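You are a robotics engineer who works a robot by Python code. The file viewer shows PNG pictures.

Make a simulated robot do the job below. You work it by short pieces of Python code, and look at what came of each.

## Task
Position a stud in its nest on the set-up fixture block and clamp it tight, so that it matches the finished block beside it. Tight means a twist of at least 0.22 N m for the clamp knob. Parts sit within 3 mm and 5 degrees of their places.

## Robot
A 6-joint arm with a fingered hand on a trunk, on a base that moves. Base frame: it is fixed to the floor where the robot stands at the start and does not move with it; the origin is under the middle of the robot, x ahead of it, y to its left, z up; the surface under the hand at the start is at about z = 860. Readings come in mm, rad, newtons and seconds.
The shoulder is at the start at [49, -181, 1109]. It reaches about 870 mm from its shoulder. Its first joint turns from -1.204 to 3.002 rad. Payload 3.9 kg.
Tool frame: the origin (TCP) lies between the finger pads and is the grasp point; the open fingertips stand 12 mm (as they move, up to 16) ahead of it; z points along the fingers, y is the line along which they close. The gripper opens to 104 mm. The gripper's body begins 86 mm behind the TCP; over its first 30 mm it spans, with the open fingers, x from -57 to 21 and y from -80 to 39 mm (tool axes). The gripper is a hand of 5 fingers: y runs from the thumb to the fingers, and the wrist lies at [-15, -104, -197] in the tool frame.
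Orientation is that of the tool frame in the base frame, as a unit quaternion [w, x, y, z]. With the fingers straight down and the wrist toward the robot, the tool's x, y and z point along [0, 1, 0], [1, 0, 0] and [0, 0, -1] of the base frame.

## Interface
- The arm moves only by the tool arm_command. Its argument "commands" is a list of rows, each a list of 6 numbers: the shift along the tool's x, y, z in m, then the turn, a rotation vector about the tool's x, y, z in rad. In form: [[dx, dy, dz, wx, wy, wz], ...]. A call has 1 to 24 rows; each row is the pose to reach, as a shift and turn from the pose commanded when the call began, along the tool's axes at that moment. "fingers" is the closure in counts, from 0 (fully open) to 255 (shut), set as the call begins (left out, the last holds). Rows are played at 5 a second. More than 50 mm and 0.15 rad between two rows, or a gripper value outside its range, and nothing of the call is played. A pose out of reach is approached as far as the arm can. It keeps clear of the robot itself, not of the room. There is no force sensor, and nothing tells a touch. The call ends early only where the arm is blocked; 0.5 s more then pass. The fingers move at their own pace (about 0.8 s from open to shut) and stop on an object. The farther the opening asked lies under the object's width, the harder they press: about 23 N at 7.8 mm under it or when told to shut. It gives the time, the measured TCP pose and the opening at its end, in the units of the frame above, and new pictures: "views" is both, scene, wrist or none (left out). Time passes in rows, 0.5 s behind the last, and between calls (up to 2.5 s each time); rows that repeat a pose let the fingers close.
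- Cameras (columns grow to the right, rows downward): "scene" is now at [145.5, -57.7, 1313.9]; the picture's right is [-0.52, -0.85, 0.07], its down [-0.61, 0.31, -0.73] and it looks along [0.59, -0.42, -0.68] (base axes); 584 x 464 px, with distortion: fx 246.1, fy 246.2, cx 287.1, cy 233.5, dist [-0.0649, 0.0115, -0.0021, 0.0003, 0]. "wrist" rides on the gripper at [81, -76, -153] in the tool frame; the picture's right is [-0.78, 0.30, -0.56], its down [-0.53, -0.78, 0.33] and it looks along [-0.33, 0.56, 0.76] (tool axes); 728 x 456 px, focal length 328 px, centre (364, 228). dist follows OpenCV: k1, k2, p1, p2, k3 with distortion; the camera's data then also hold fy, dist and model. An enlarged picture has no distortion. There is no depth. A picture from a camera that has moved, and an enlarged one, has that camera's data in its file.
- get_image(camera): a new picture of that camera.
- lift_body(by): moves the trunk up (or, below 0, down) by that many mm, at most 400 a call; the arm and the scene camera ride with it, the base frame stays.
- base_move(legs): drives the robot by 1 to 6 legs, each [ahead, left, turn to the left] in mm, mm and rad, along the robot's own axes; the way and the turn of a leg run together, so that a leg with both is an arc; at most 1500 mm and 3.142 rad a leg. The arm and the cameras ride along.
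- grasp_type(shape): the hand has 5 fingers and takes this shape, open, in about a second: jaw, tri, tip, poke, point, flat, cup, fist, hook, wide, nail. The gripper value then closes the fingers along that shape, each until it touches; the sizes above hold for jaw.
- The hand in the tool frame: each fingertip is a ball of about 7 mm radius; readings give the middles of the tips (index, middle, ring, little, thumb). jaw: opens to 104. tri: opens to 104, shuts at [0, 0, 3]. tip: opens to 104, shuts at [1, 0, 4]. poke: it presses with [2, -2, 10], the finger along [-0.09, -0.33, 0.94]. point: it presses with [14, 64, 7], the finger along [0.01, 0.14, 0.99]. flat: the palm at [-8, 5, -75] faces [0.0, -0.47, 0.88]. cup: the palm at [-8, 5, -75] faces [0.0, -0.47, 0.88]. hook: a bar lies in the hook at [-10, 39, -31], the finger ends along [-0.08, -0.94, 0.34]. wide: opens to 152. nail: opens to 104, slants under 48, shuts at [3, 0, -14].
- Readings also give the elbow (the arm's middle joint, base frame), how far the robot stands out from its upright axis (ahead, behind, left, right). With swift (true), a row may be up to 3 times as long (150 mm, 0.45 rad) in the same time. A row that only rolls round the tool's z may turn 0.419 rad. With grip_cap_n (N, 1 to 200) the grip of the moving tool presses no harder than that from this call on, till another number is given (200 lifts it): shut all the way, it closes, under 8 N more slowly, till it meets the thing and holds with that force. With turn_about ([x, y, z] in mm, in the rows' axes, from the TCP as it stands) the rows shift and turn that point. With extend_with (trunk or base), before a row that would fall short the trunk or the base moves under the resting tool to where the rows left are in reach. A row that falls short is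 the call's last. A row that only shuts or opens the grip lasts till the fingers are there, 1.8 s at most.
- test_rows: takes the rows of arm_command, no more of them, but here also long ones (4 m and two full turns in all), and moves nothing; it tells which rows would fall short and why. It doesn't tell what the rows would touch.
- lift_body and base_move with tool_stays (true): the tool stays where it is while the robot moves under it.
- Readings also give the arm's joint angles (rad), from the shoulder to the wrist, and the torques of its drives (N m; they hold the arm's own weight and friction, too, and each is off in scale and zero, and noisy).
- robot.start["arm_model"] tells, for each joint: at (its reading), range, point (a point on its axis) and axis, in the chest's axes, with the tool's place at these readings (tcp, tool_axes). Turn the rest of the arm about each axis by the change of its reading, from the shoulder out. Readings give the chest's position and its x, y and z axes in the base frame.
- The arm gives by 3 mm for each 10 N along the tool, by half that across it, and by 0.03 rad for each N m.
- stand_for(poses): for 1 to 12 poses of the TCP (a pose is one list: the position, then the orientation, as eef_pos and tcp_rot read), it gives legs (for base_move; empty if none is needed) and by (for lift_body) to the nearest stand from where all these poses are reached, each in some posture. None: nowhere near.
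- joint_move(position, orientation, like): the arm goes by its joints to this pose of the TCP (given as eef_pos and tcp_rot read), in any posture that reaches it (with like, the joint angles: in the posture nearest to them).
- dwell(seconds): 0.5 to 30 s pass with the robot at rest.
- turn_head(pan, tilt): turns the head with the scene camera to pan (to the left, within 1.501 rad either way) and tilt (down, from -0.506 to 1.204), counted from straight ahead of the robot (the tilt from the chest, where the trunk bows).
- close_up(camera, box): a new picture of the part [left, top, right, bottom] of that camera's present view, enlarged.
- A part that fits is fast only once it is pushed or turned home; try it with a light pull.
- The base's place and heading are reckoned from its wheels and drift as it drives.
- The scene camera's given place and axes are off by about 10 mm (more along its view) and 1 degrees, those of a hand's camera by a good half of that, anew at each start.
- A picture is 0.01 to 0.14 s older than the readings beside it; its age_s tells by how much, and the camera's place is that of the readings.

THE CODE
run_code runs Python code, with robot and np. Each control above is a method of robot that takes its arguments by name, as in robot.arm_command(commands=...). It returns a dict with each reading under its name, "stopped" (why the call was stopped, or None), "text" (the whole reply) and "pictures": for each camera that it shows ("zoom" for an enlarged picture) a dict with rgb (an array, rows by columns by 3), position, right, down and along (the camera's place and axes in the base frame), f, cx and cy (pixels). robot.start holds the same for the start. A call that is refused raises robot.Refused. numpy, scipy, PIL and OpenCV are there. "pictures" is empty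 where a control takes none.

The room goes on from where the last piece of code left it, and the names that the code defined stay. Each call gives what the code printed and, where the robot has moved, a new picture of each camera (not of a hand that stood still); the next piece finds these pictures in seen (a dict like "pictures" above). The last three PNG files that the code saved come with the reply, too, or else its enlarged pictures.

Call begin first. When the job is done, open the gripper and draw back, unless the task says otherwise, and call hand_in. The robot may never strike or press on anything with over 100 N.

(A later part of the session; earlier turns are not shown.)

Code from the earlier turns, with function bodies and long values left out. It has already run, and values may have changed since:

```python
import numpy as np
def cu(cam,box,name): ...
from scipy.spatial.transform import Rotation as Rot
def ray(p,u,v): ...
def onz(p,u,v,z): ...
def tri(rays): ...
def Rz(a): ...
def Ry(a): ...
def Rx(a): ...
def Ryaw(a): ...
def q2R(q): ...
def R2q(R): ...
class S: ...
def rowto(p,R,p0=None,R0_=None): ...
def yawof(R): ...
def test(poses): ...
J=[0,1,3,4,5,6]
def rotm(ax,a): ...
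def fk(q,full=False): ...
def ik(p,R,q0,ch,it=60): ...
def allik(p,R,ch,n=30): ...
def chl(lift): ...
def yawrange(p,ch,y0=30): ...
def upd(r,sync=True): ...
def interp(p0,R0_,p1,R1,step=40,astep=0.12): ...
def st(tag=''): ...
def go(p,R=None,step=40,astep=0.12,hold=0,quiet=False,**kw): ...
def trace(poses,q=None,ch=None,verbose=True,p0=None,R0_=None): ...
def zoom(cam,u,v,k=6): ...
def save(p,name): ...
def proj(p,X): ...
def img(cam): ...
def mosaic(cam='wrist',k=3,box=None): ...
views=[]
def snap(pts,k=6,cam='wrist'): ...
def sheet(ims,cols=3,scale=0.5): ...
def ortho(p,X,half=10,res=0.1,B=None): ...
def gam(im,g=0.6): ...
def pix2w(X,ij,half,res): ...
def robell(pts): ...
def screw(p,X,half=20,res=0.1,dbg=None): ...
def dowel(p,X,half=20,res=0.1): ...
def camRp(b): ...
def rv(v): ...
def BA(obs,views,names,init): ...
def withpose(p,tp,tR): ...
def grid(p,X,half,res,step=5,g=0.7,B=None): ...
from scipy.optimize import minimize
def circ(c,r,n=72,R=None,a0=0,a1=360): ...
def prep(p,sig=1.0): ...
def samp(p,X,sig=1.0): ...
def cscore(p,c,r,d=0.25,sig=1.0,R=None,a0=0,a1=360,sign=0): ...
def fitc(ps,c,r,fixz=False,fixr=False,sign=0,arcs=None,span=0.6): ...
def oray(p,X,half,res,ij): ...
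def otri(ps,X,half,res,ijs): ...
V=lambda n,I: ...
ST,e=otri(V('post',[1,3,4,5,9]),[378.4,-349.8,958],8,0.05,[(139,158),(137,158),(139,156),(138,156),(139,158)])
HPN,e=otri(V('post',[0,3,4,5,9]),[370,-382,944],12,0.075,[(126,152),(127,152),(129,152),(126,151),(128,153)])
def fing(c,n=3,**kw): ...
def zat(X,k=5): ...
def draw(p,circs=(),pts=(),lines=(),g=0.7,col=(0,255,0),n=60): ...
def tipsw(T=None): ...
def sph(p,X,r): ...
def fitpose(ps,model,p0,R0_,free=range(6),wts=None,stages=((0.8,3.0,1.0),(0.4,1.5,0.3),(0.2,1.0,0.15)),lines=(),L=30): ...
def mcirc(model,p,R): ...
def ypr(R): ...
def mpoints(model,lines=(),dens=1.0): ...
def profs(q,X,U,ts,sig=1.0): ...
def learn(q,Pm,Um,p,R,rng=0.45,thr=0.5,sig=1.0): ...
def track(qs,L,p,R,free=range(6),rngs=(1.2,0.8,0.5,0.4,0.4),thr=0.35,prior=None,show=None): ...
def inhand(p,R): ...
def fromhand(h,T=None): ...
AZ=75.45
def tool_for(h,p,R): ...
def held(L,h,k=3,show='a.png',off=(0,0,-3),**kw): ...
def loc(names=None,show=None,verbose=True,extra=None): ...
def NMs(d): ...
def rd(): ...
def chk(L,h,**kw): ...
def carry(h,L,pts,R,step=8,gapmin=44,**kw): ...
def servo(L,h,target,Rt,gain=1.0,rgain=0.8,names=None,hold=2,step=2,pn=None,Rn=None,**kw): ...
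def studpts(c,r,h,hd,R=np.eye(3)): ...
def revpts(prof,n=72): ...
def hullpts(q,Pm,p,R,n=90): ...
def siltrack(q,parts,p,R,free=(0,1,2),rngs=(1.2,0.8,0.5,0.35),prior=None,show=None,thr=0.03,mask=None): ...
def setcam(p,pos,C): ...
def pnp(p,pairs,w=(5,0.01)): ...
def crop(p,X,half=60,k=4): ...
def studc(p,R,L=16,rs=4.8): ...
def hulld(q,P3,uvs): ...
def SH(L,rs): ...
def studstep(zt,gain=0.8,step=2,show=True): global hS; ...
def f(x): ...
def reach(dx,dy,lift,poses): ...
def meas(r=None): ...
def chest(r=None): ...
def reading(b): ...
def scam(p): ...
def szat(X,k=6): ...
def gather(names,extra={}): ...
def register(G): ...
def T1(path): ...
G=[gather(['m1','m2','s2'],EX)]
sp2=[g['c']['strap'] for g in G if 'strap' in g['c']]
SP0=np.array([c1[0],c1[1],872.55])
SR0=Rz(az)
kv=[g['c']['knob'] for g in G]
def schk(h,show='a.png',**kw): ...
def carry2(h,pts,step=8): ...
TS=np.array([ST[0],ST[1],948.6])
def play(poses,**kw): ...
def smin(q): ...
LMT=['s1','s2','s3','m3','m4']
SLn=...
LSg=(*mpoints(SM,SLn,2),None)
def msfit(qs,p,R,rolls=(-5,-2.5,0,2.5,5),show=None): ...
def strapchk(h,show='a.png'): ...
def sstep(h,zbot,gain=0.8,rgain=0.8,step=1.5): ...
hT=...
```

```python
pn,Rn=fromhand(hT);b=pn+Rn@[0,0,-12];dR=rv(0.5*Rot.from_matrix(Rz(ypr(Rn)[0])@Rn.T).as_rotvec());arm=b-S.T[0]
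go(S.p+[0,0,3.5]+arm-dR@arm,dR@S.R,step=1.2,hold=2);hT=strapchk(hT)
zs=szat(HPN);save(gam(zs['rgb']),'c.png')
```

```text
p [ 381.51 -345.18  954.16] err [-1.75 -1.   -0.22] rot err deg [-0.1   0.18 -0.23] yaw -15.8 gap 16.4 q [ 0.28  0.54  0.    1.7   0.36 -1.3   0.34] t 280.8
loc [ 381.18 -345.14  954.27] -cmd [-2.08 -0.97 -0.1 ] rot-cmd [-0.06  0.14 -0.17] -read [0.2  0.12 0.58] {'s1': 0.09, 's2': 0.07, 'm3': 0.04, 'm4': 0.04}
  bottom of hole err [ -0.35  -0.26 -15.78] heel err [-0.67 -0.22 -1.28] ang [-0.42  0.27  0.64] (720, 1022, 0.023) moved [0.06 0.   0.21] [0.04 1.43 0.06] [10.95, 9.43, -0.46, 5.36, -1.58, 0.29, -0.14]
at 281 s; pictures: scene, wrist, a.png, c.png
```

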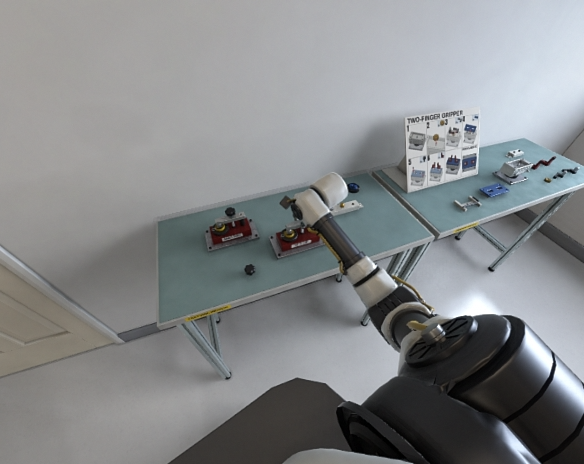

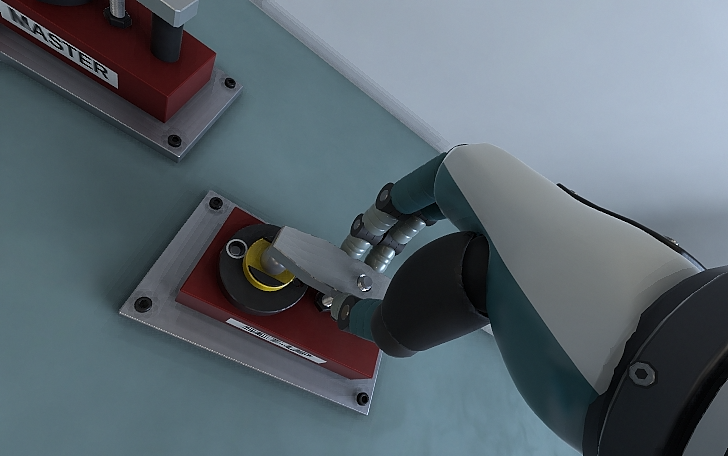

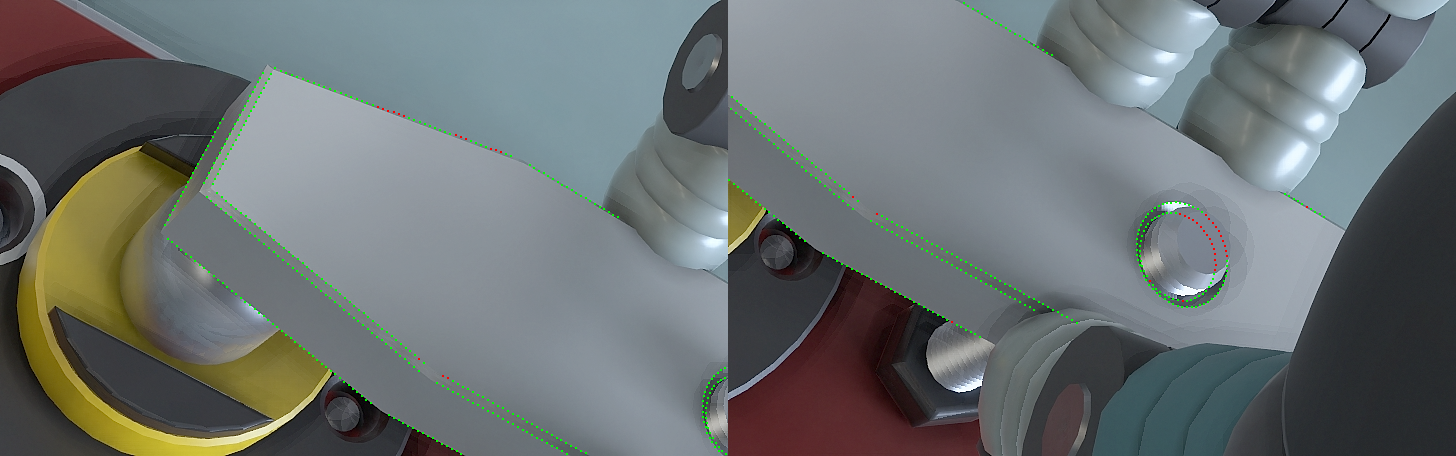

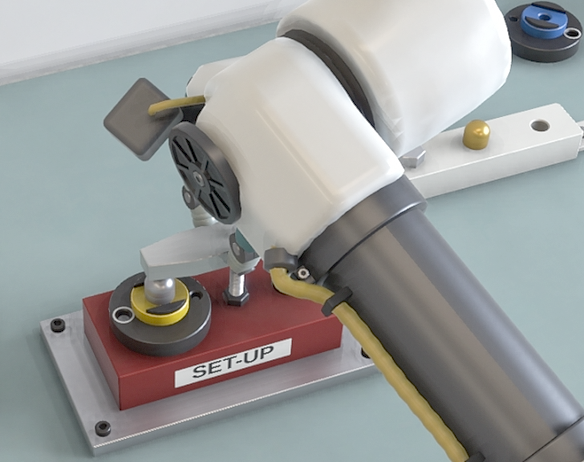

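```python
def about(d,rvec_deg,c,step=1.0,hold=2):
    dR=rv(np.radians(rvec_deg));arm=np.array(c)-S.T[0]
    go(S.p+np.array(d)+arm-dR@arm,dR@S.R,step=step,hold=hold,astep=0.01,quiet=True)
c=np.r_[ST[:2],943]
about([-0.6,-0.2,2.5],[0,0,1.0],c);hT=strapchk(hT)
```

```text
loc [ 380.48 -344.71  955.28] -cmd [-2.12 -0.38 -1.6 ] rot-cmd [-0.12 -0.02 -0.21] -read [-0.34 -0.23  0.31] {'s1': 0.07, 's2': 0.01, 's3': 0.07, 'm3': 0.01, 'm4': 0.09}
  bottom of hole err [ -0.81   0.14 -15.16] heel err [-0.23 -0.04 -1.71] ang [ 1.25 -0.15 -1.2 ] (699, 1022, 0.016) moved [-0.35  0.17  0.37] [ 0.26  1.93 -0.65] [12.01, 10.48, -0.66, 6.05, -1.57, 0.54, -0.14]
at 282 s; pictures: scene, wrist, a.png
```

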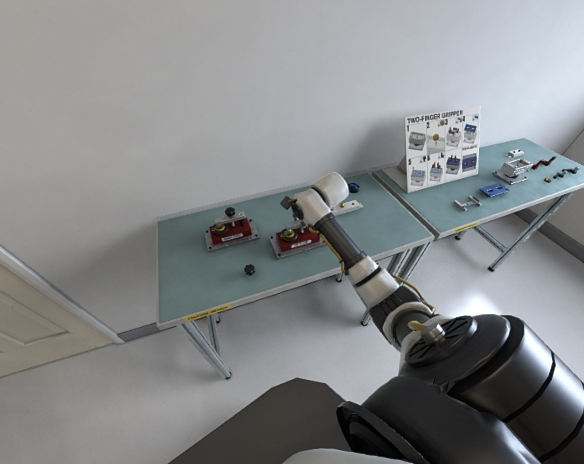

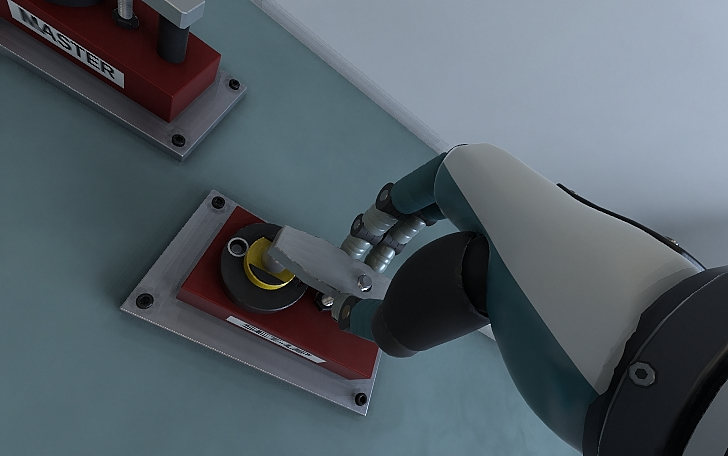

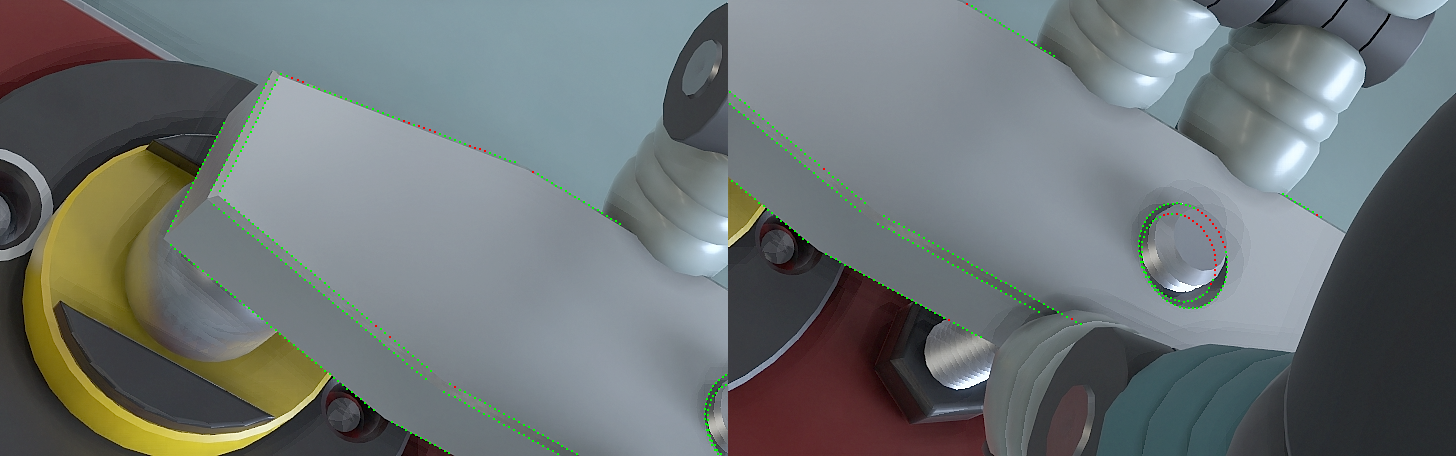

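```python
def jac(q=None,pt=None):
    q=np.array(S.last['joint angles']) if q is None else q;cp_,cR_=chest()
    a,B,pts,axs=fk(q,True);a=cR_@a+cp_;pts=pts@cR_.T+cp_;axs=axs@cR_.T
    if pt is not None: a=np.array(pt)
    return np.cross(axs,a-pts)/1000,axs
Jv,Jw=jac();print(Jv,Jw)
tq0=np.array([12.7,7.9,0,6.1,-1.0,0.72,-0.04])
for tq in ([12.58, 7.77, -0.52, 6.51, -1.0, 0.71, -0.02],[13.02, 8.05, -0.54, 5.91, -1.17, 0.71, -0.08],[11.83, 8.99, -0.59, 5.75, -1.27, 0.78, -0.1],[12.69, 8.08, -0.36, 5.93, -1.24, 0.67, -0.06],[11.04, 8.98, -0.5, 5.06, -1.36, 0.42, -0.13],[10.95, 9.43, -0.46, 5.36, -1.58, 0.29, -0.14],[12.01, 10.48, -0.66, 6.05, -1.57, 0.54, -0.14]):
    d=(np.array(tq)-tq0)[J];w=1/np.array([.5,.5,.3,.06,.06,.03])
    F=np.linalg.lstsq(Jv*w[:,None],d*w,rcond=None)[0];print('force by hand on part',F,np.round(Jv@F-d,2))
```

```text
[[ 0.36  0.    0.51]
 [-0.06 -0.48  0.23]
 [ 0.11  0.19  0.35]
 [ 0.01  0.21 -0.07]
 [ 0.19  0.02  0.11]
 [ 0.02  0.03  0.01]] [[ 0.   -1.    0.  ]
 [-0.97 -0.   -0.26]
 [-0.13 -0.85  0.5 ]
 [ 0.93  0.07  0.37]
 [ 0.   -0.98  0.18]
 [ 0.61 -0.14 -0.78]]
force by hand on part [-0.63  0.41  0.89] [ 0.35  0.17 -0.09  0.02 -0.   -0.01]
force by hand on part [ 0.07 -0.83 -0.03] [-0.31  0.24  0.03 -0.    0.    0.02]
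force by hand on part [ 0.92 -1.73 -0.93] [ 0.73 -0.53 -0.21 -0.02 -0.02  0.02]
force by hand on part [-0.2  -1.    0.13] [ 0.01  0.34  0.01  0.02  0.01 -0.01]
force by hand on part [-0.26 -2.36 -1.92] [ 0.59 -0.37 -0.12 -0.   -0.01 -0.01]
force by hand on part [-1.69 -2.77 -0.54] [ 0.87 -0.22 -0.16  0.01 -0.01 -0.03]
force by hand on part [-1.48 -2.37  1.18] [ 0.75 -1.09 -0.15 -0.03 -0.02  0.01]
at 282 s; pictures: none, as the robot has not moved
```

```python
def force(tq0):
    Jv,Jw=jac();d=(np.array(S.last['joint torques'])-tq0)[J];w=1/np.array([.5,.5,.3,.06,.06,.03])
    F=np.linalg.lstsq(Jv*w[:,None],d*w,rcond=None)[0];print('   force by hand',F);return F
LMT=['s1','s2','m3','m4']
about([0.4,0.8,0],[0,0,-0.3],c);hT=strapchk(hT);force(tq0)
about([0,0,-3.0],[0,0,0],c);hT=strapchk(hT);force(tq0)
```

```text
loc [ 380.71 -344.44  955.32] -cmd [-2.31 -0.9  -1.55] rot-cmd [-0.22 -0.09  0.05] -read [-0.22 -0.14 -0.  ] {'s1': 0.03, 's2': 0.04, 'm3': 0.01, 'm4': 0.06}
  bottom of hole err [ -0.66  -0.22 -15.51] heel err [-0.18 -0.38 -1.58] ang [ 1.06  0.19 -0.38] (692, 1022, 0.025) moved [-0.45  0.1   0.39] [ 0.22 -0.82  0.13] [12.78, 9.09, -0.33, 6.47, -1.41, 0.74, -0.09]
   force by hand [-0.74 -1.37  1.59]
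loc [ 380.59 -343.69  954.31] -cmd [-2.43 -0.15  0.43] rot-cmd [-0.25 -0.12  0.05] -read [ 0.75 -0.16  0.04] {'s1': 0.03, 's2': 0.03, 'm3': 0.01, 'm4': 0.06}
  bottom of hole err [ -0.88  -0.28 -16.16] heel err [-0.04 -0.51 -0.97] ang [1.72 0.83 1.8 ] (709, 1022, 0.024) moved [-0.32  0.14 -0.37] [ 0.13 -2.21 -0.74] [11.98, 8.05, -0.53, 5.86, -0.97, 0.82, -0.05]
   force by hand [ 1.21 -0.41 -1.26]
at 284 s; pictures: scene, wrist, a.png
```

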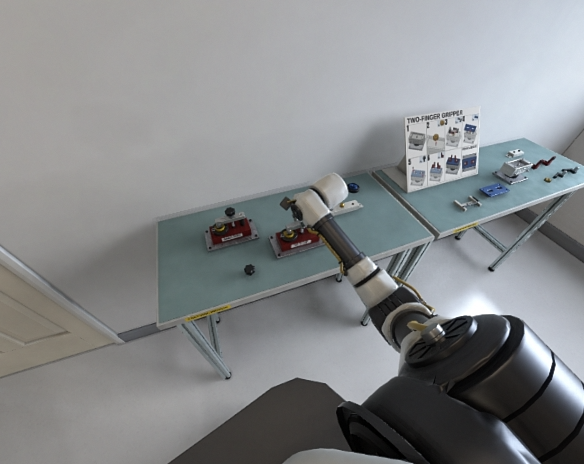

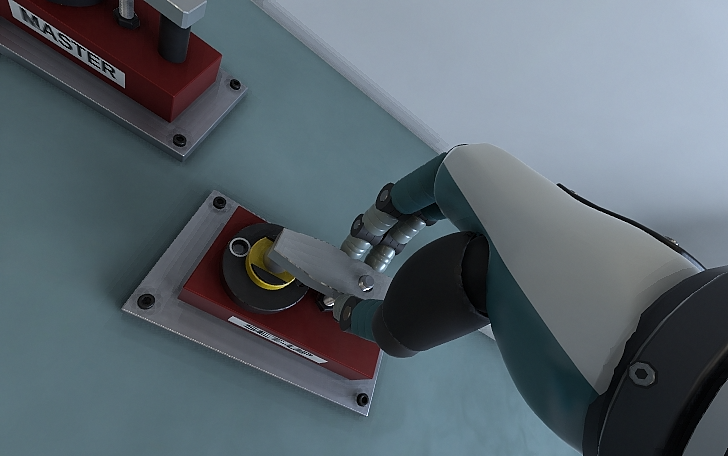

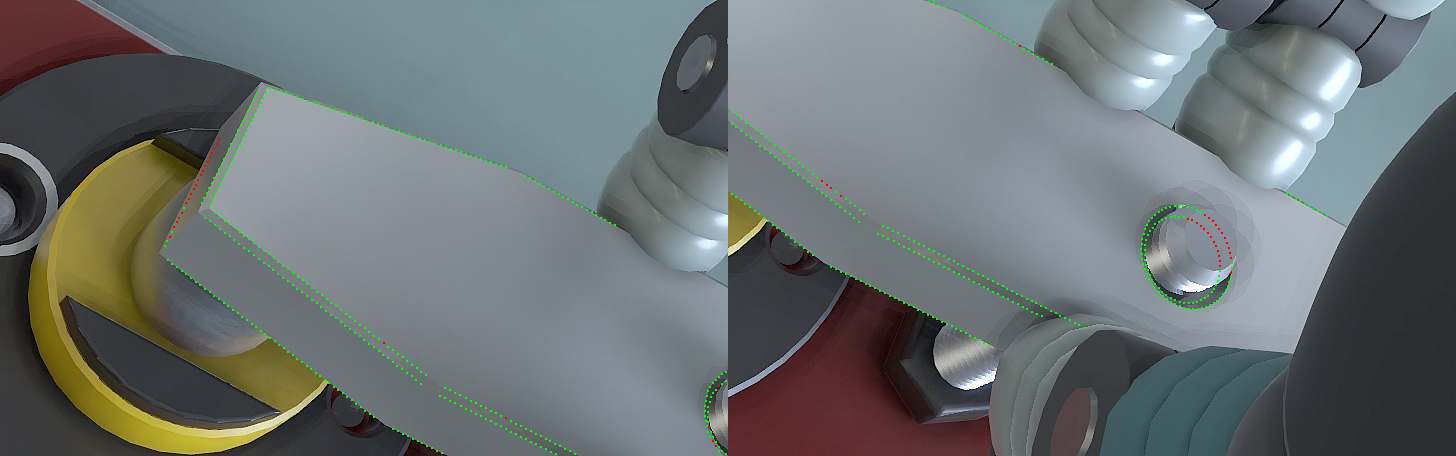

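```python
about([0,0,0.8],[0,0,-0.3],c)
fing(255,3,grip_cap_n=3);print(S.last['finger_gap'])
fing(170,3)
loc(LMT);pn,Rn=fromhand(hT)
qs=[zat(pn+Rn@[40,0,-8],6),zat(pn+Rn@[8,0,-8],6)]
save(sheet([draw(q,[(TS,5.02),(ST,3)],lines=[(TS+Rz(AZ)@np.array(a,float),TS+Rz(AZ)@np.array(b,float)) for a,b,u in SLn],n=20) for q in qs],2,1),'a.png')
zs=szat(ST);save(gam(zs['rgb']),'c.png')
```

```text
18.0
loc [ 380.88 -343.72  954.84] -cmd [-2.17 -0.17  0.17] rot-cmd [ 0.15 -0.31 -0.15] -read [ 0.76 -0.34  0.86] {'s1': 0.09, 's2': 0.05, 'm3': 0.03, 'm4': 0.07}
at 287 s; pictures: scene, wrist, a.png, c.png
```

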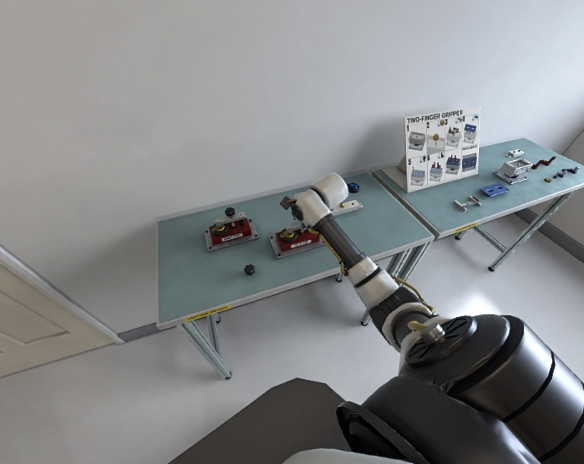

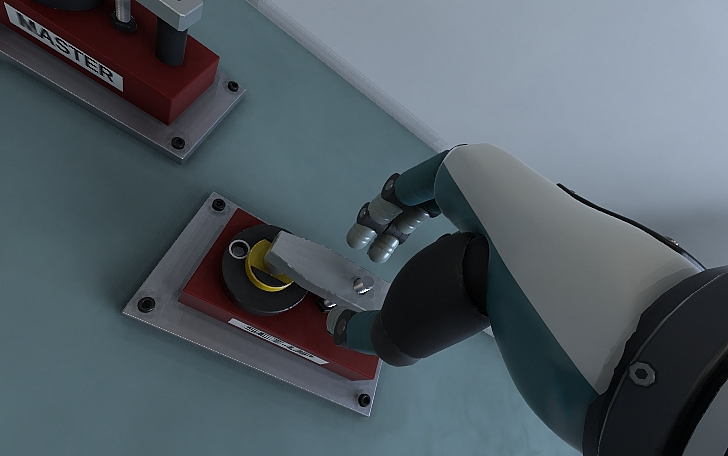

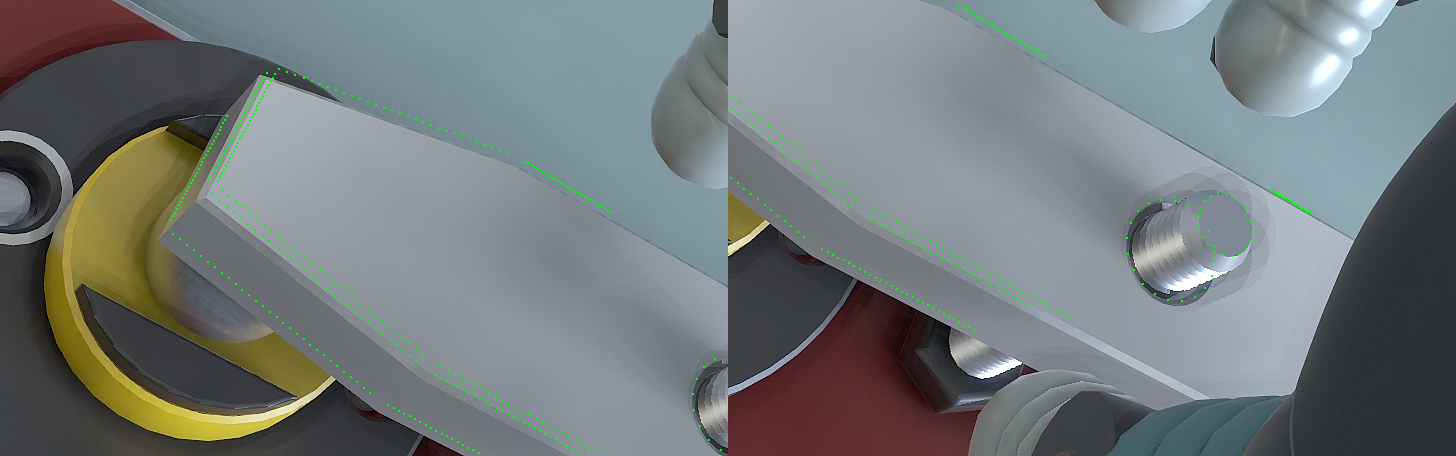

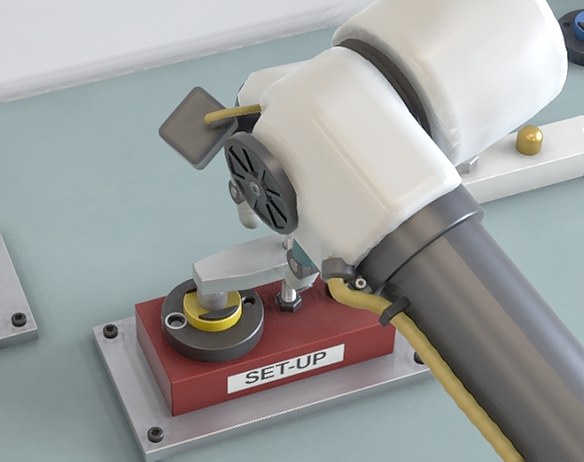

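```python
go(S.p+[0,0,25],step=6,quiet=True);go([385,-345,1010],Ryaw(-15),hold=2,quiet=True)
loc(LMT);q1=zat(TS+Rz(AZ)@[5,0,0],2.6)
go([395,-350,1005],Ryaw(45),hold=2,quiet=True)
loc(['s1','s2','s3','s4','m3']);q2=zat(TS+Rz(AZ)@[0,0,0],2.2)
MS=[([-31.9,0,-0.8],3.25),([-31.9,0,0],4.05)]
ML=[([-40,11.88,-.6],[29,11.88,-.6],[0,1,0]),([-40,-11.88,-0.6],[29,-11.88,-0.6],[0,-1,0]),([31,11.68,-.6],[53.8,7.06,-.6],[.2,.98,0]),([31,-11.68,-.6],[53.8,-7.06,-.6],[.2,-.98,0]),([-40,11.88,-11.4],[29,11.88,-11.4],[0,1,0]),([31,11.68,-11.4],[53.8,7.06,-11.4],[.2,.98,0]),([54.57,-6,-.6],[54.57,6,-.6],[1,0,0])]
LSf=(*mpoints(MS,ML,1.5),None)
p_,R_,inf=track([q1,q2],LSf,TS,Rz(AZ+1.2),thr=0.15,rngs=(1,0.6,0.4,0.3),show='a.png');print(p_-TS,ypr(R_)-[AZ,0,0],inf,'heel',p_+R_@[-31.9,0,0]-HPN)
zs=szat(ST-[0,0,20]);save(gam(zs['rgb']),'c.png')
```

```text
loc [ 383.3  -349.65 1009.71] -cmd [-1.7  -4.65 -0.29] rot-cmd [ 0.24 -0.23 -0.23] -read [0.16 0.08 0.9 ] {'s1': 0.08, 's2': 0.03, 'm3': 0.04, 'm4': 0.04}
loc [ 393.48 -350.09 1005.3 ] -cmd [-1.52 -0.09  0.3 ] rot-cmd [-0.02 -0.01  0.19] -read [ 0.46  0.72 -0.39] {'s1': 0.06, 's3': 0.06, 's4': 0.04, 'm3': 0.03}
[-0.79  0.5   1.18] [0.74 0.32 0.69] (876, 994, 0.028) heel [-0.48  0.38  6.26]
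at 292 s; pictures: scene, wrist, a.png, c.png
```

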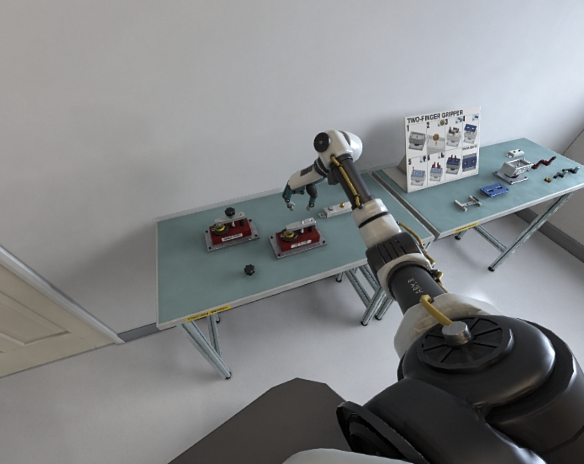

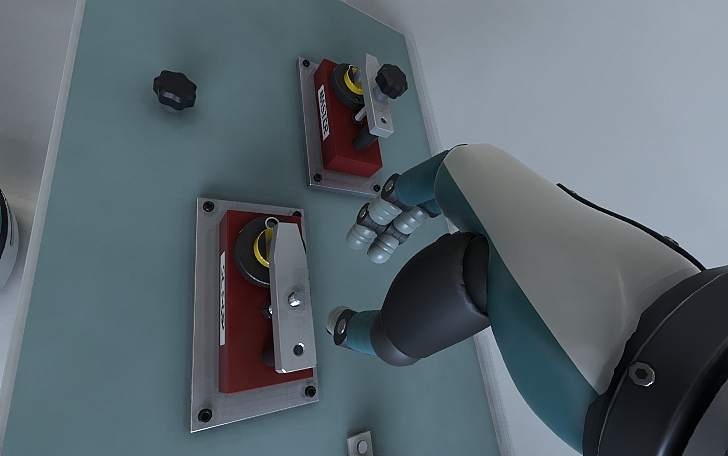

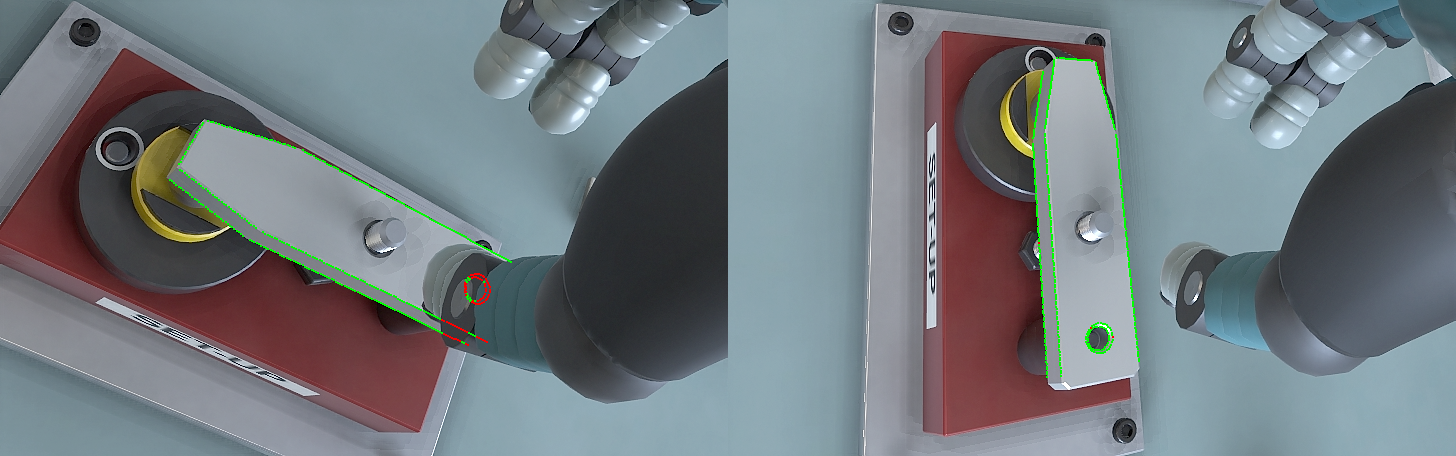

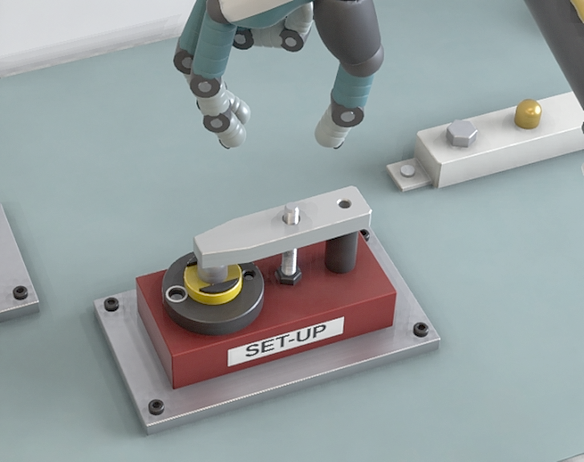

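```python
mv=[views[i]['c']['mh'] for i in (0,1,2,3,5,6,7,10)]
mh=fitc(mv,[529.5,-204,948],3.25,span=1.0);print('master heel hole',mh)
hv=[zat(HPN+[0,0,5],6)]
for p,yw in (([420,-400,1010],70),([400,-440,1010],-10),([370,-420,1010],-70)):
    go(p,Ryaw(yw),hold=3,quiet=True);loc(['s1','s2','s3','s4','m3']);hv.append(zat(HPN+[0,0,5],6))
hh=fitc(hv,[HPN[0],HPN[1],948.2],3.25,span=0.4);print('setup heel hole',hh)
save(sheet([grid(q,[HPN[0],HPN[1],948.6],8,0.05,2,0.9) for q in hv]+[grid(q,[mh[0],mh[1],948.6],8,0.05,2,0.9) for q in mv[:4]],4,1),'a.png')
```

```text
master heel hole [ 529.38 -204.54  947.82    3.26]
STOPPED None
clock: 293.1
eef_pos: [414.7, -390.9, 1007.6]
tcp_rot: [0.003, 0.215, 0.977, 0.004]
finger_gap: 32.7
shape: tri
fingertips: [[7.8, 24.1, 4.3], [-9.2, 24.6, 3.6], [-24.7, -6.8, -55.8], [-35.7, -7.7, -61.5], [-0.3, -26.1, 3.2]]
joint angles: [1.211, 0.578, 0.0, 0.412, 0.85, -1.7, -1.585]
joint torques: [17.96, 3.31, -0.41, 6.55, 0.04, 0.02, -0.01]
elbow: [141.8, -287.4, 1243.4]
out of reach, approached as far as the arm can: row 4 (row 4: the arm is stretched; short by 13.0 mm and 0.087 rad)
joints allow a turn about the tool's z of: [0.0, 0.0]
trunk travel left (down, up): [-418.0, 39.0]
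robot x, y, heading: [-136.4, 73.2, 0.0]
stands out: [619.0, 309.0, 286.0, 626.0]
chest position: [-166.2, 68.9, 1315.8]
chest axes: [[1.0, 0.0019, -0.0064], [-0.0018, 1.0, 0.0039], [0.0064, -0.0039, 1.0]]
head pan, tilt: [-0.602, 0.799]
Traceback (most recent call last):
  File "code89", line 6, in <module>
    go(p,Ryaw(yw),hold=3,quiet=True);loc(['s1','s2','s3','s4','m3']);hv.append(zat(HPN+[0,0,5],6))
    ~~^^^^^^^^^^^^^^^^^^^^^^^^^^^^^^
  File "code9", line 23, in go
    r=play(ps,**kw)
  File "code75", line 10, in play
    print('STOPPED',r['stopped']); print(r['text']); S.p,S.R=meas(r); raise RuntimeError('stopped')
                                                                      ^^^^^^^^^^^^^^^^^^^^^^^^^^^^^
RuntimeError: stopped
at 293 s; pictures: scene, wrist, 1004_zoom.png
```

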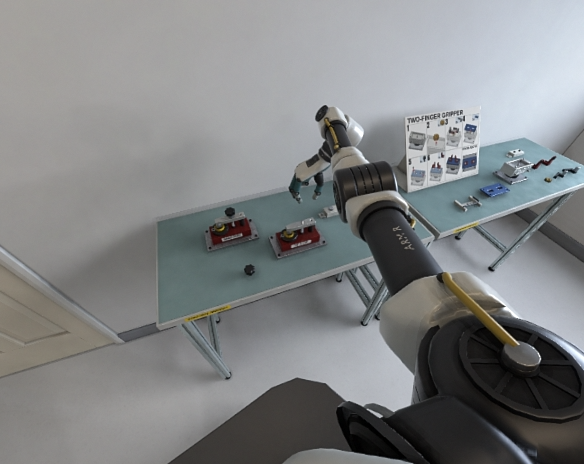

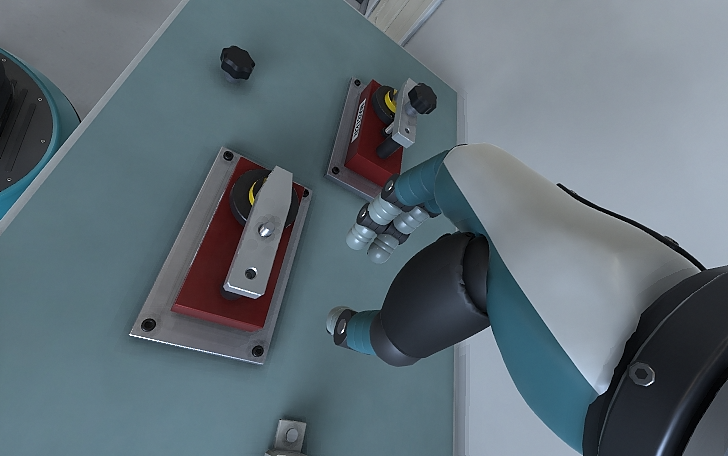

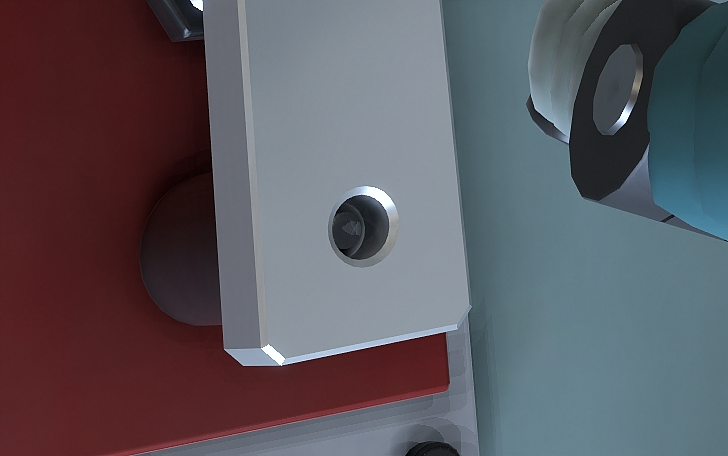

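```python
loc(['s1','s2','s3','s4','m3']);hv.append(zat(HPN+[0,0,5],6))
path=[([390,-370,1010],Ryaw(40)),([400,-430,1010],Ryaw(-10)),([370,-400,1010],Ryaw(-70))]
t=T1(path);print(t)
if 'every row' in t:
    go(*path[0],quiet=True)
    for p,R in path[1:]:
        go(p,R,hold=3);loc(['s1','s2','s3','s4','m3']);hv.append(zat(HPN+[0,0,5],6))
    hh=fitc(hv,[HPN[0],HPN[1],948.2],3.25,span=0.4);print('setup heel hole',hh)
    save(sheet([grid(q,[HPN[0],HPN[1],948.6],8,0.05,2,0.9) for q in hv]+[grid(q,[mh[0],mh[1],948.6],8,0.05,2,0.9) for q in mv[:4]],4,1),'a.png')
```

```text
loc [ 414.15 -392.15 1008.12] -cmd [-0.91 -0.53  0.46] rot-cmd [-0.03  0.17 -0.07] -read [-0.63 -0.37  0.02] {'s1': 0.06, 's3': 0.05, 's4': 0.03, 'm3': 0.05}
every row is in reach
 p [ 398.22 -426.5  1012.16] err [-1.78  3.5   2.16] rot err deg [-0.21  0.42 -0.2 ] yaw -10.2 gap 32.7 q [ 0.48  0.71  0.    1.5   0.61 -1.35  0.12] t 296.7
loc [ 398.03 -426.6  1012.38] -cmd [-1.97  3.4   2.38] rot-cmd [-0.17  0.42 -0.24] -read [0.07 0.32 0.02] {'s2': 0.07, 's3': 0.14, 's4': 0.15, 'm3': 0.04}
 p [ 368.65 -398.06 1011.26] err [-1.35  1.94  1.26] rot err deg [-0.49  0.15 -0.25] yaw -70.3 gap 32.7 q [ 0.53  0.38  0.    1.51 -0.24 -1.74  1.  ] t 299.2
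loc [ 368.73 -397.97 1011.68] -cmd [-1.27  2.03  1.68] rot-cmd [-0.48  0.08 -0.13] -read [0.2  0.35 0.07] {'s2': 0.07, 's4': 0.07}
setup heel hole [ 370.69 -379.49  947.61    3.27]
at 299 s; pictures: scene, wrist, a.png
```

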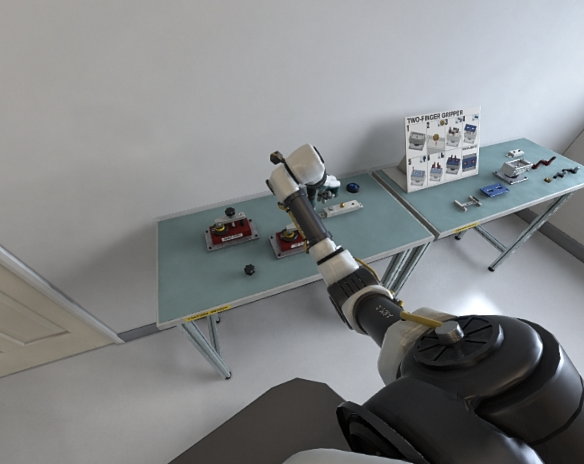

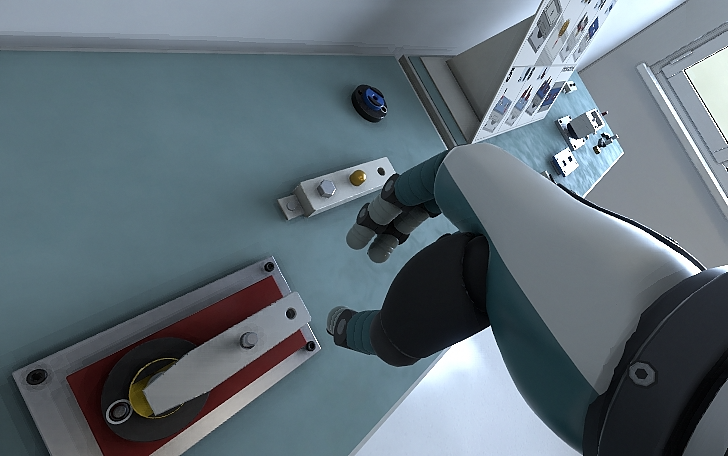

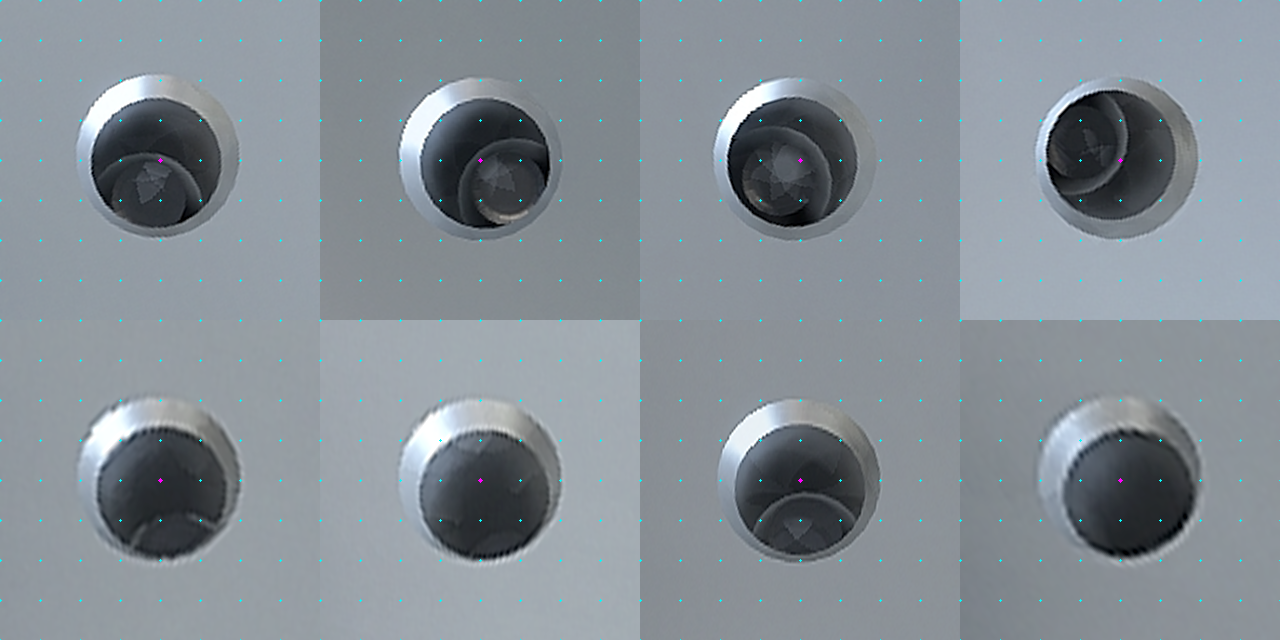

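```python
def lobe(r0,a,z,n=140,th0=0):
    th=np.linspace(0,2*np.pi,n,endpoint=False);r=r0+a*np.cos(7*(th-th0));dr=-7*a*np.sin(7*(th-th0))
    X=np.c_[r*np.cos(th),r*np.sin(th),np.full(n,z)];u=np.c_[r*np.cos(th)+dr*np.sin(th),r*np.sin(th)-dr*np.cos(th),np.zeros(n)]
    return X,u/np.linalg.norm(u,axis=1)[:,None]
def fitlobe(ps,x0,free=range(6)):
    x=np.array(x0,float);free=list(free)   # cx,cy,z,r0,a,th0(deg)/5
    for d,sig,sp in [(0.5,2.0,0.5),(0.2,1.0,0.2)]:
        def f(y):
            w=x.copy();w[free]=y;X,u=lobe(w[3],w[4],0,140,np.radians(w[5]*5));X=X+w[:3]
            return -sum(np.mean(np.sqrt(np.linalg.norm(samp(p,X+d*u,sig)-samp(p,X-d*u,sig),axis=1)+1e-3)) for p in ps)
        y0=x[free];o=minimize(f,y0,method='Nelder-Mead',options=dict(initial_simplex=np.vstack([y0,y0+sp*np.eye(len(y0))]),xatol=0.01,fatol=1e-5));x[free]=o.x
    return x
kvs=kv+[views[i]['c']['knob'] for i in (0,3,4,6)]
a1=fitlobe(kvs,[360.2,-137.3,888,15.9,1.0,8/5]);print('outer',a1,a1[5]*5)
a2=fitlobe(kvs,[a1[0],a1[1],890.6,13.2,0.85,a1[5]]);print('top',a2,a2[5]*5)
a3=fitlobe([kvs[i] for i in (0,1,4,5,7,8,9)],[a1[0],a1[1],877,15.9,1.0,a1[5]],free=[2]);print('bottom',a3)
zs_=np.arange(872,882,0.25)
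def ls(ps,z,r0=a1[3],a=a1[4]):
    X,u=lobe(r0,a,0,140,np.radians(a1[5]*5));X=X+[a1[0],a1[1],z]
    return sum(np.mean(np.sqrt(np.linalg.norm(samp(p,X+.2*u)-samp(p,X-.2*u),axis=1)+1e-3)) for p in ps)
sc=[ls([kvs[i] for i in (0,1,4,5,7,8,9)],z) for z in zs_];print(zs_[np.argmax(sc)])
rs_=np.arange(7,13,0.1);sc=[sum(cscore(kvs[i],[a1[0],a1[1],860.7],r,0.2) for i in (5,7,8)) for r in rs_];print('hub r',rs_[np.argmax(sc)])
mk=[g['c']['mk'] for g in G if 'mk' in g['c']]
mc=np.array([mh[0],mh[1]])+31.9*np.array([np.cos(np.radians(75.4)),np.sin(np.radians(75.4))]);print(mc)
best=max(((sum(np.mean(np.sqrt(np.linalg.norm(samp(p,X+[mc[0],mc[1],z]+.4*u,2.0)-samp(p,X+[mc[0],mc[1],z]-.4*u,2.0),axis=1)+1e-3)) for p in mk),z,t) for z in np.arange(973,982,0.5) for t in range(0,51,3) for X,u in [lobe(a2[3],a2[4],0,70,np.radians(t))]));print(best)
m2=fitlobe(mk,[mc[0],mc[1],best[1],a2[3],a2[4],best[2]/5],free=[0,1,2,5]);print('master top',m2,m2[5]*5)
def drawP(p,Xs,g=0.6):
    im=gam(p['rgb'],g).copy()
    for u,v in proj(p,np.vstack(Xs))-0.5:
        if 0<=u<im.shape[1]-2 and 0<=v<im.shape[0]-2: im[int(v):int(v)+2,int(u):int(u)+2]=(0,255,0)
    return im
Xs=[lobe(w[3],w[4],0,70,np.radians(w[5]*5))[0]+w[:3] for w in (a1,a2,a3)]+[circ([a1[0],a1[1],860.7],rs_[np.argmax(sc)],30)[0]]
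save(sheet([drawP(kvs[i],Xs) for i in (2,5,7,8)]+[drawP(q,[lobe(m2[3],m2[4],0,70,np.radians(m2[5]*5))[0]+m2[:3]]) for q in mk[1:3]],2,1),'a.png')
```

```text
outer [ 360.15 -137.3   887.42   15.96    1.09    2.02] 10.099039695654383
top [ 360.15 -137.29  890.46   12.98    0.89    2.01] 10.067835309691464
bottom [ 360.15 -137.3   876.36   15.9     1.      2.02]
876.5
hub r 8.599999999999994
[ 537.42 -173.67]
(np.float32(3.0298176), np.float64(978.5), 12)
master top [ 537.33 -173.58  978.77   12.98    0.89    2.22] 11.097097238171042
at 299 s; pictures: a.png
```

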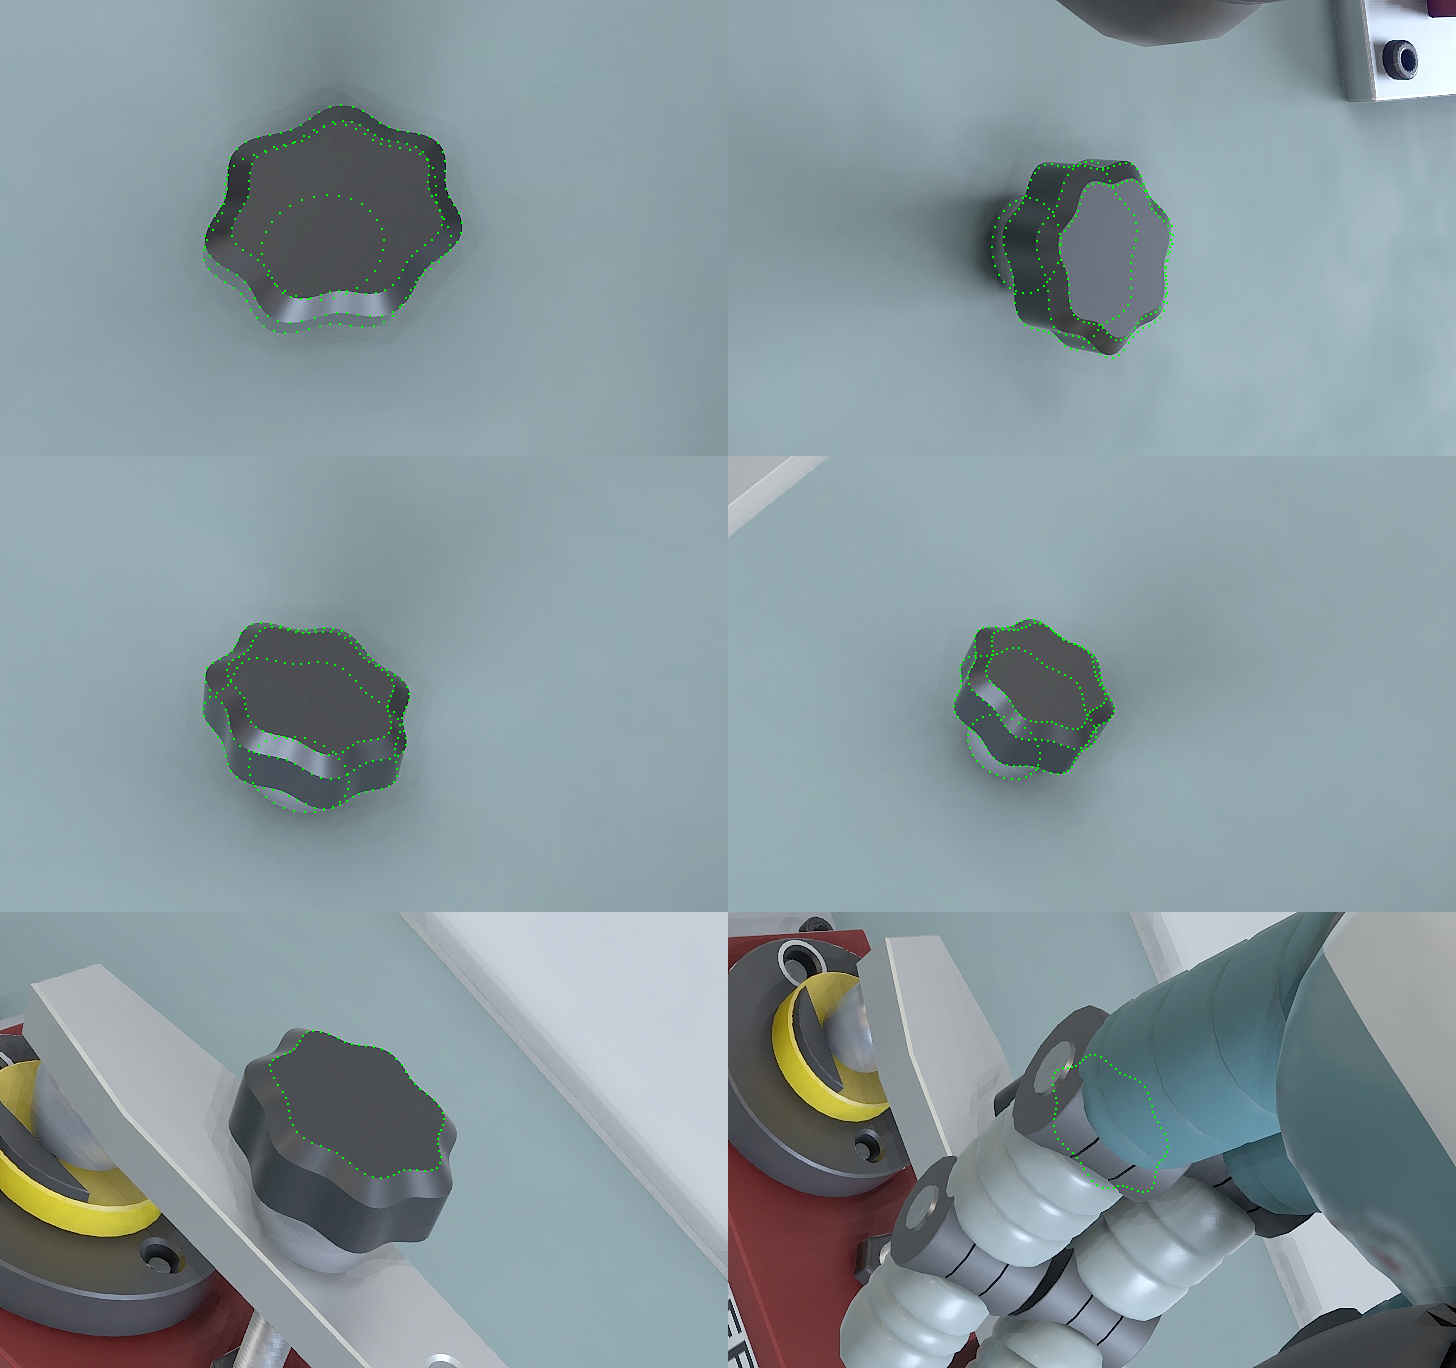

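```python
S.log=[]
_play=play
def play(poses,**kw):
    r=_play(poses,**kw);S.log.append((S.p.copy(),S.R.copy(),*meas()));return r
def resync(n=6):
    L=S.log[-n:];dr=np.mean([Rot.from_matrix(d@b.T).as_rotvec() for a,b,c,d in L],0);E=rv(dr)
    t=np.mean([c-E@a for a,b,c,d in L],0);old=S.p.copy();S.p=E@S.p+t;S.R=E@S.R;S.log=[]
    print('resync',S.p-old,np.degrees(dr))
KP=np.array([360.15,-137.3,890.5]);KR=Rz(10.1)
path=[([380,-340,1015],Ryaw(-30)),([380,-300,1015],Ryaw(10)),([370,-220,1000],Ryaw(10)),([KP[0],KP[1],980],Ryaw(10.1)),([KP[0],KP[1],930],Ryaw(10.1)),([KP[0],KP[1],885],Ryaw(10.1))]
t=T1(path);print(t)
if 'every row' in t:
    fing(125,2,grip_cap_n=12)
    for p,R in path[:5]: go(p,R,hold=1)
    resync(5)
    go([KP[0],KP[1],900],Ryaw(10.1),step=8,hold=2)
    loc(['m1','m2','m3'])
    KM=[lobe(12.98,0.89,0,140),lobe(15.96,1.09,-3.04,140)]
    Xb,Ub=lobe(15.96,1.09,-14.05,140)
    def kmodel(q,p,R):
        "edges of the knob that the camera sees"
        c=R.T@(q['position']-p);c2=c[:2]/np.linalg.norm(c[:2]);vis=(Xb[:,:2]@c2>6)
        return np.vstack([KM[0][0],KM[1][0],Xb[vis]]),np.vstack([KM[0][1],KM[1][1],Ub[vis]]),None
    z=zat(KP-[0,0,6],4.5)
    p_,R_,inf=track(z,kmodel(z,KP,KR),KP,KR,thr=0.15,rngs=(1,0.6,0.4,0.3),show='a.png');print(p_-KP,ypr(R_),inf,inhand(p_,R_)[0])
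```

```text
every row is in reach
 p [ 378.02 -336.37 1019.06] err [-1.98  3.63  4.06] rot err deg [-0.37  0.18 -0.16] yaw -30.2 gap 52.7 q [ 0.41  0.44  0.    1.77  0.12 -1.61  0.51] t 302.1
 p [ 378.66 -299.18 1018.16] err [-1.34  0.82  3.16] rot err deg [-0.41  0.05 -0.41] yaw 9.6 gap 52.7 q [ 0.38  0.59  0.    1.82  0.66 -1.51 -0.01] t 303.7
 p [ 369.66 -218.56 1004.36] err [-0.34  1.44  4.36] rot err deg [-0.26  0.22 -0.34] yaw 9.7 gap 52.7 q [ 0.36  0.32  0.    1.93  0.4  -1.62 -0.02] t 304.9
 p [ 359.15 -137.75  983.06] err [-1.   -0.45  3.06] rot err deg [-0.26  0.22 -0.44] yaw 9.7 gap 52.7 q [ 0.33 -0.01  0.    1.96  0.09 -1.64 -0.13] t 306.3
 p [ 357.85 -137.05  931.06] err [-2.3   0.25  1.06] rot err deg [-0.26  0.22 -0.44] yaw 9.7 gap 52.7 q [ 0.24 -0.01  0.    1.88  0.09 -1.49 -0.15] t 307.1
resync [-1.02  0.88  2.68] [-0.31  0.18 -0.36]
 p [ 358.65 -135.85  898.56] err [-1.5   1.45 -1.44] rot err deg [-0.18  0.15 -0.02] yaw 10.1 gap 52.7 q [ 0.21 -0.01  0.    1.81  0.1  -1.38 -0.17] t 308.5
loc [ 357.7  -136.    896.29] -cmd [-2.45  1.3  -3.71] rot-cmd [-0.14  0.16 -0.01] -read [-0.62 -0.01 -1.33] {'m1': 0.03}
[-0.33  0.09 -1.36] [10.02  0.03 -0.01] (324, 333, 0.02) [-1.56  1.91  7.14]
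at 309 s; pictures: scene, wrist, a.png
```

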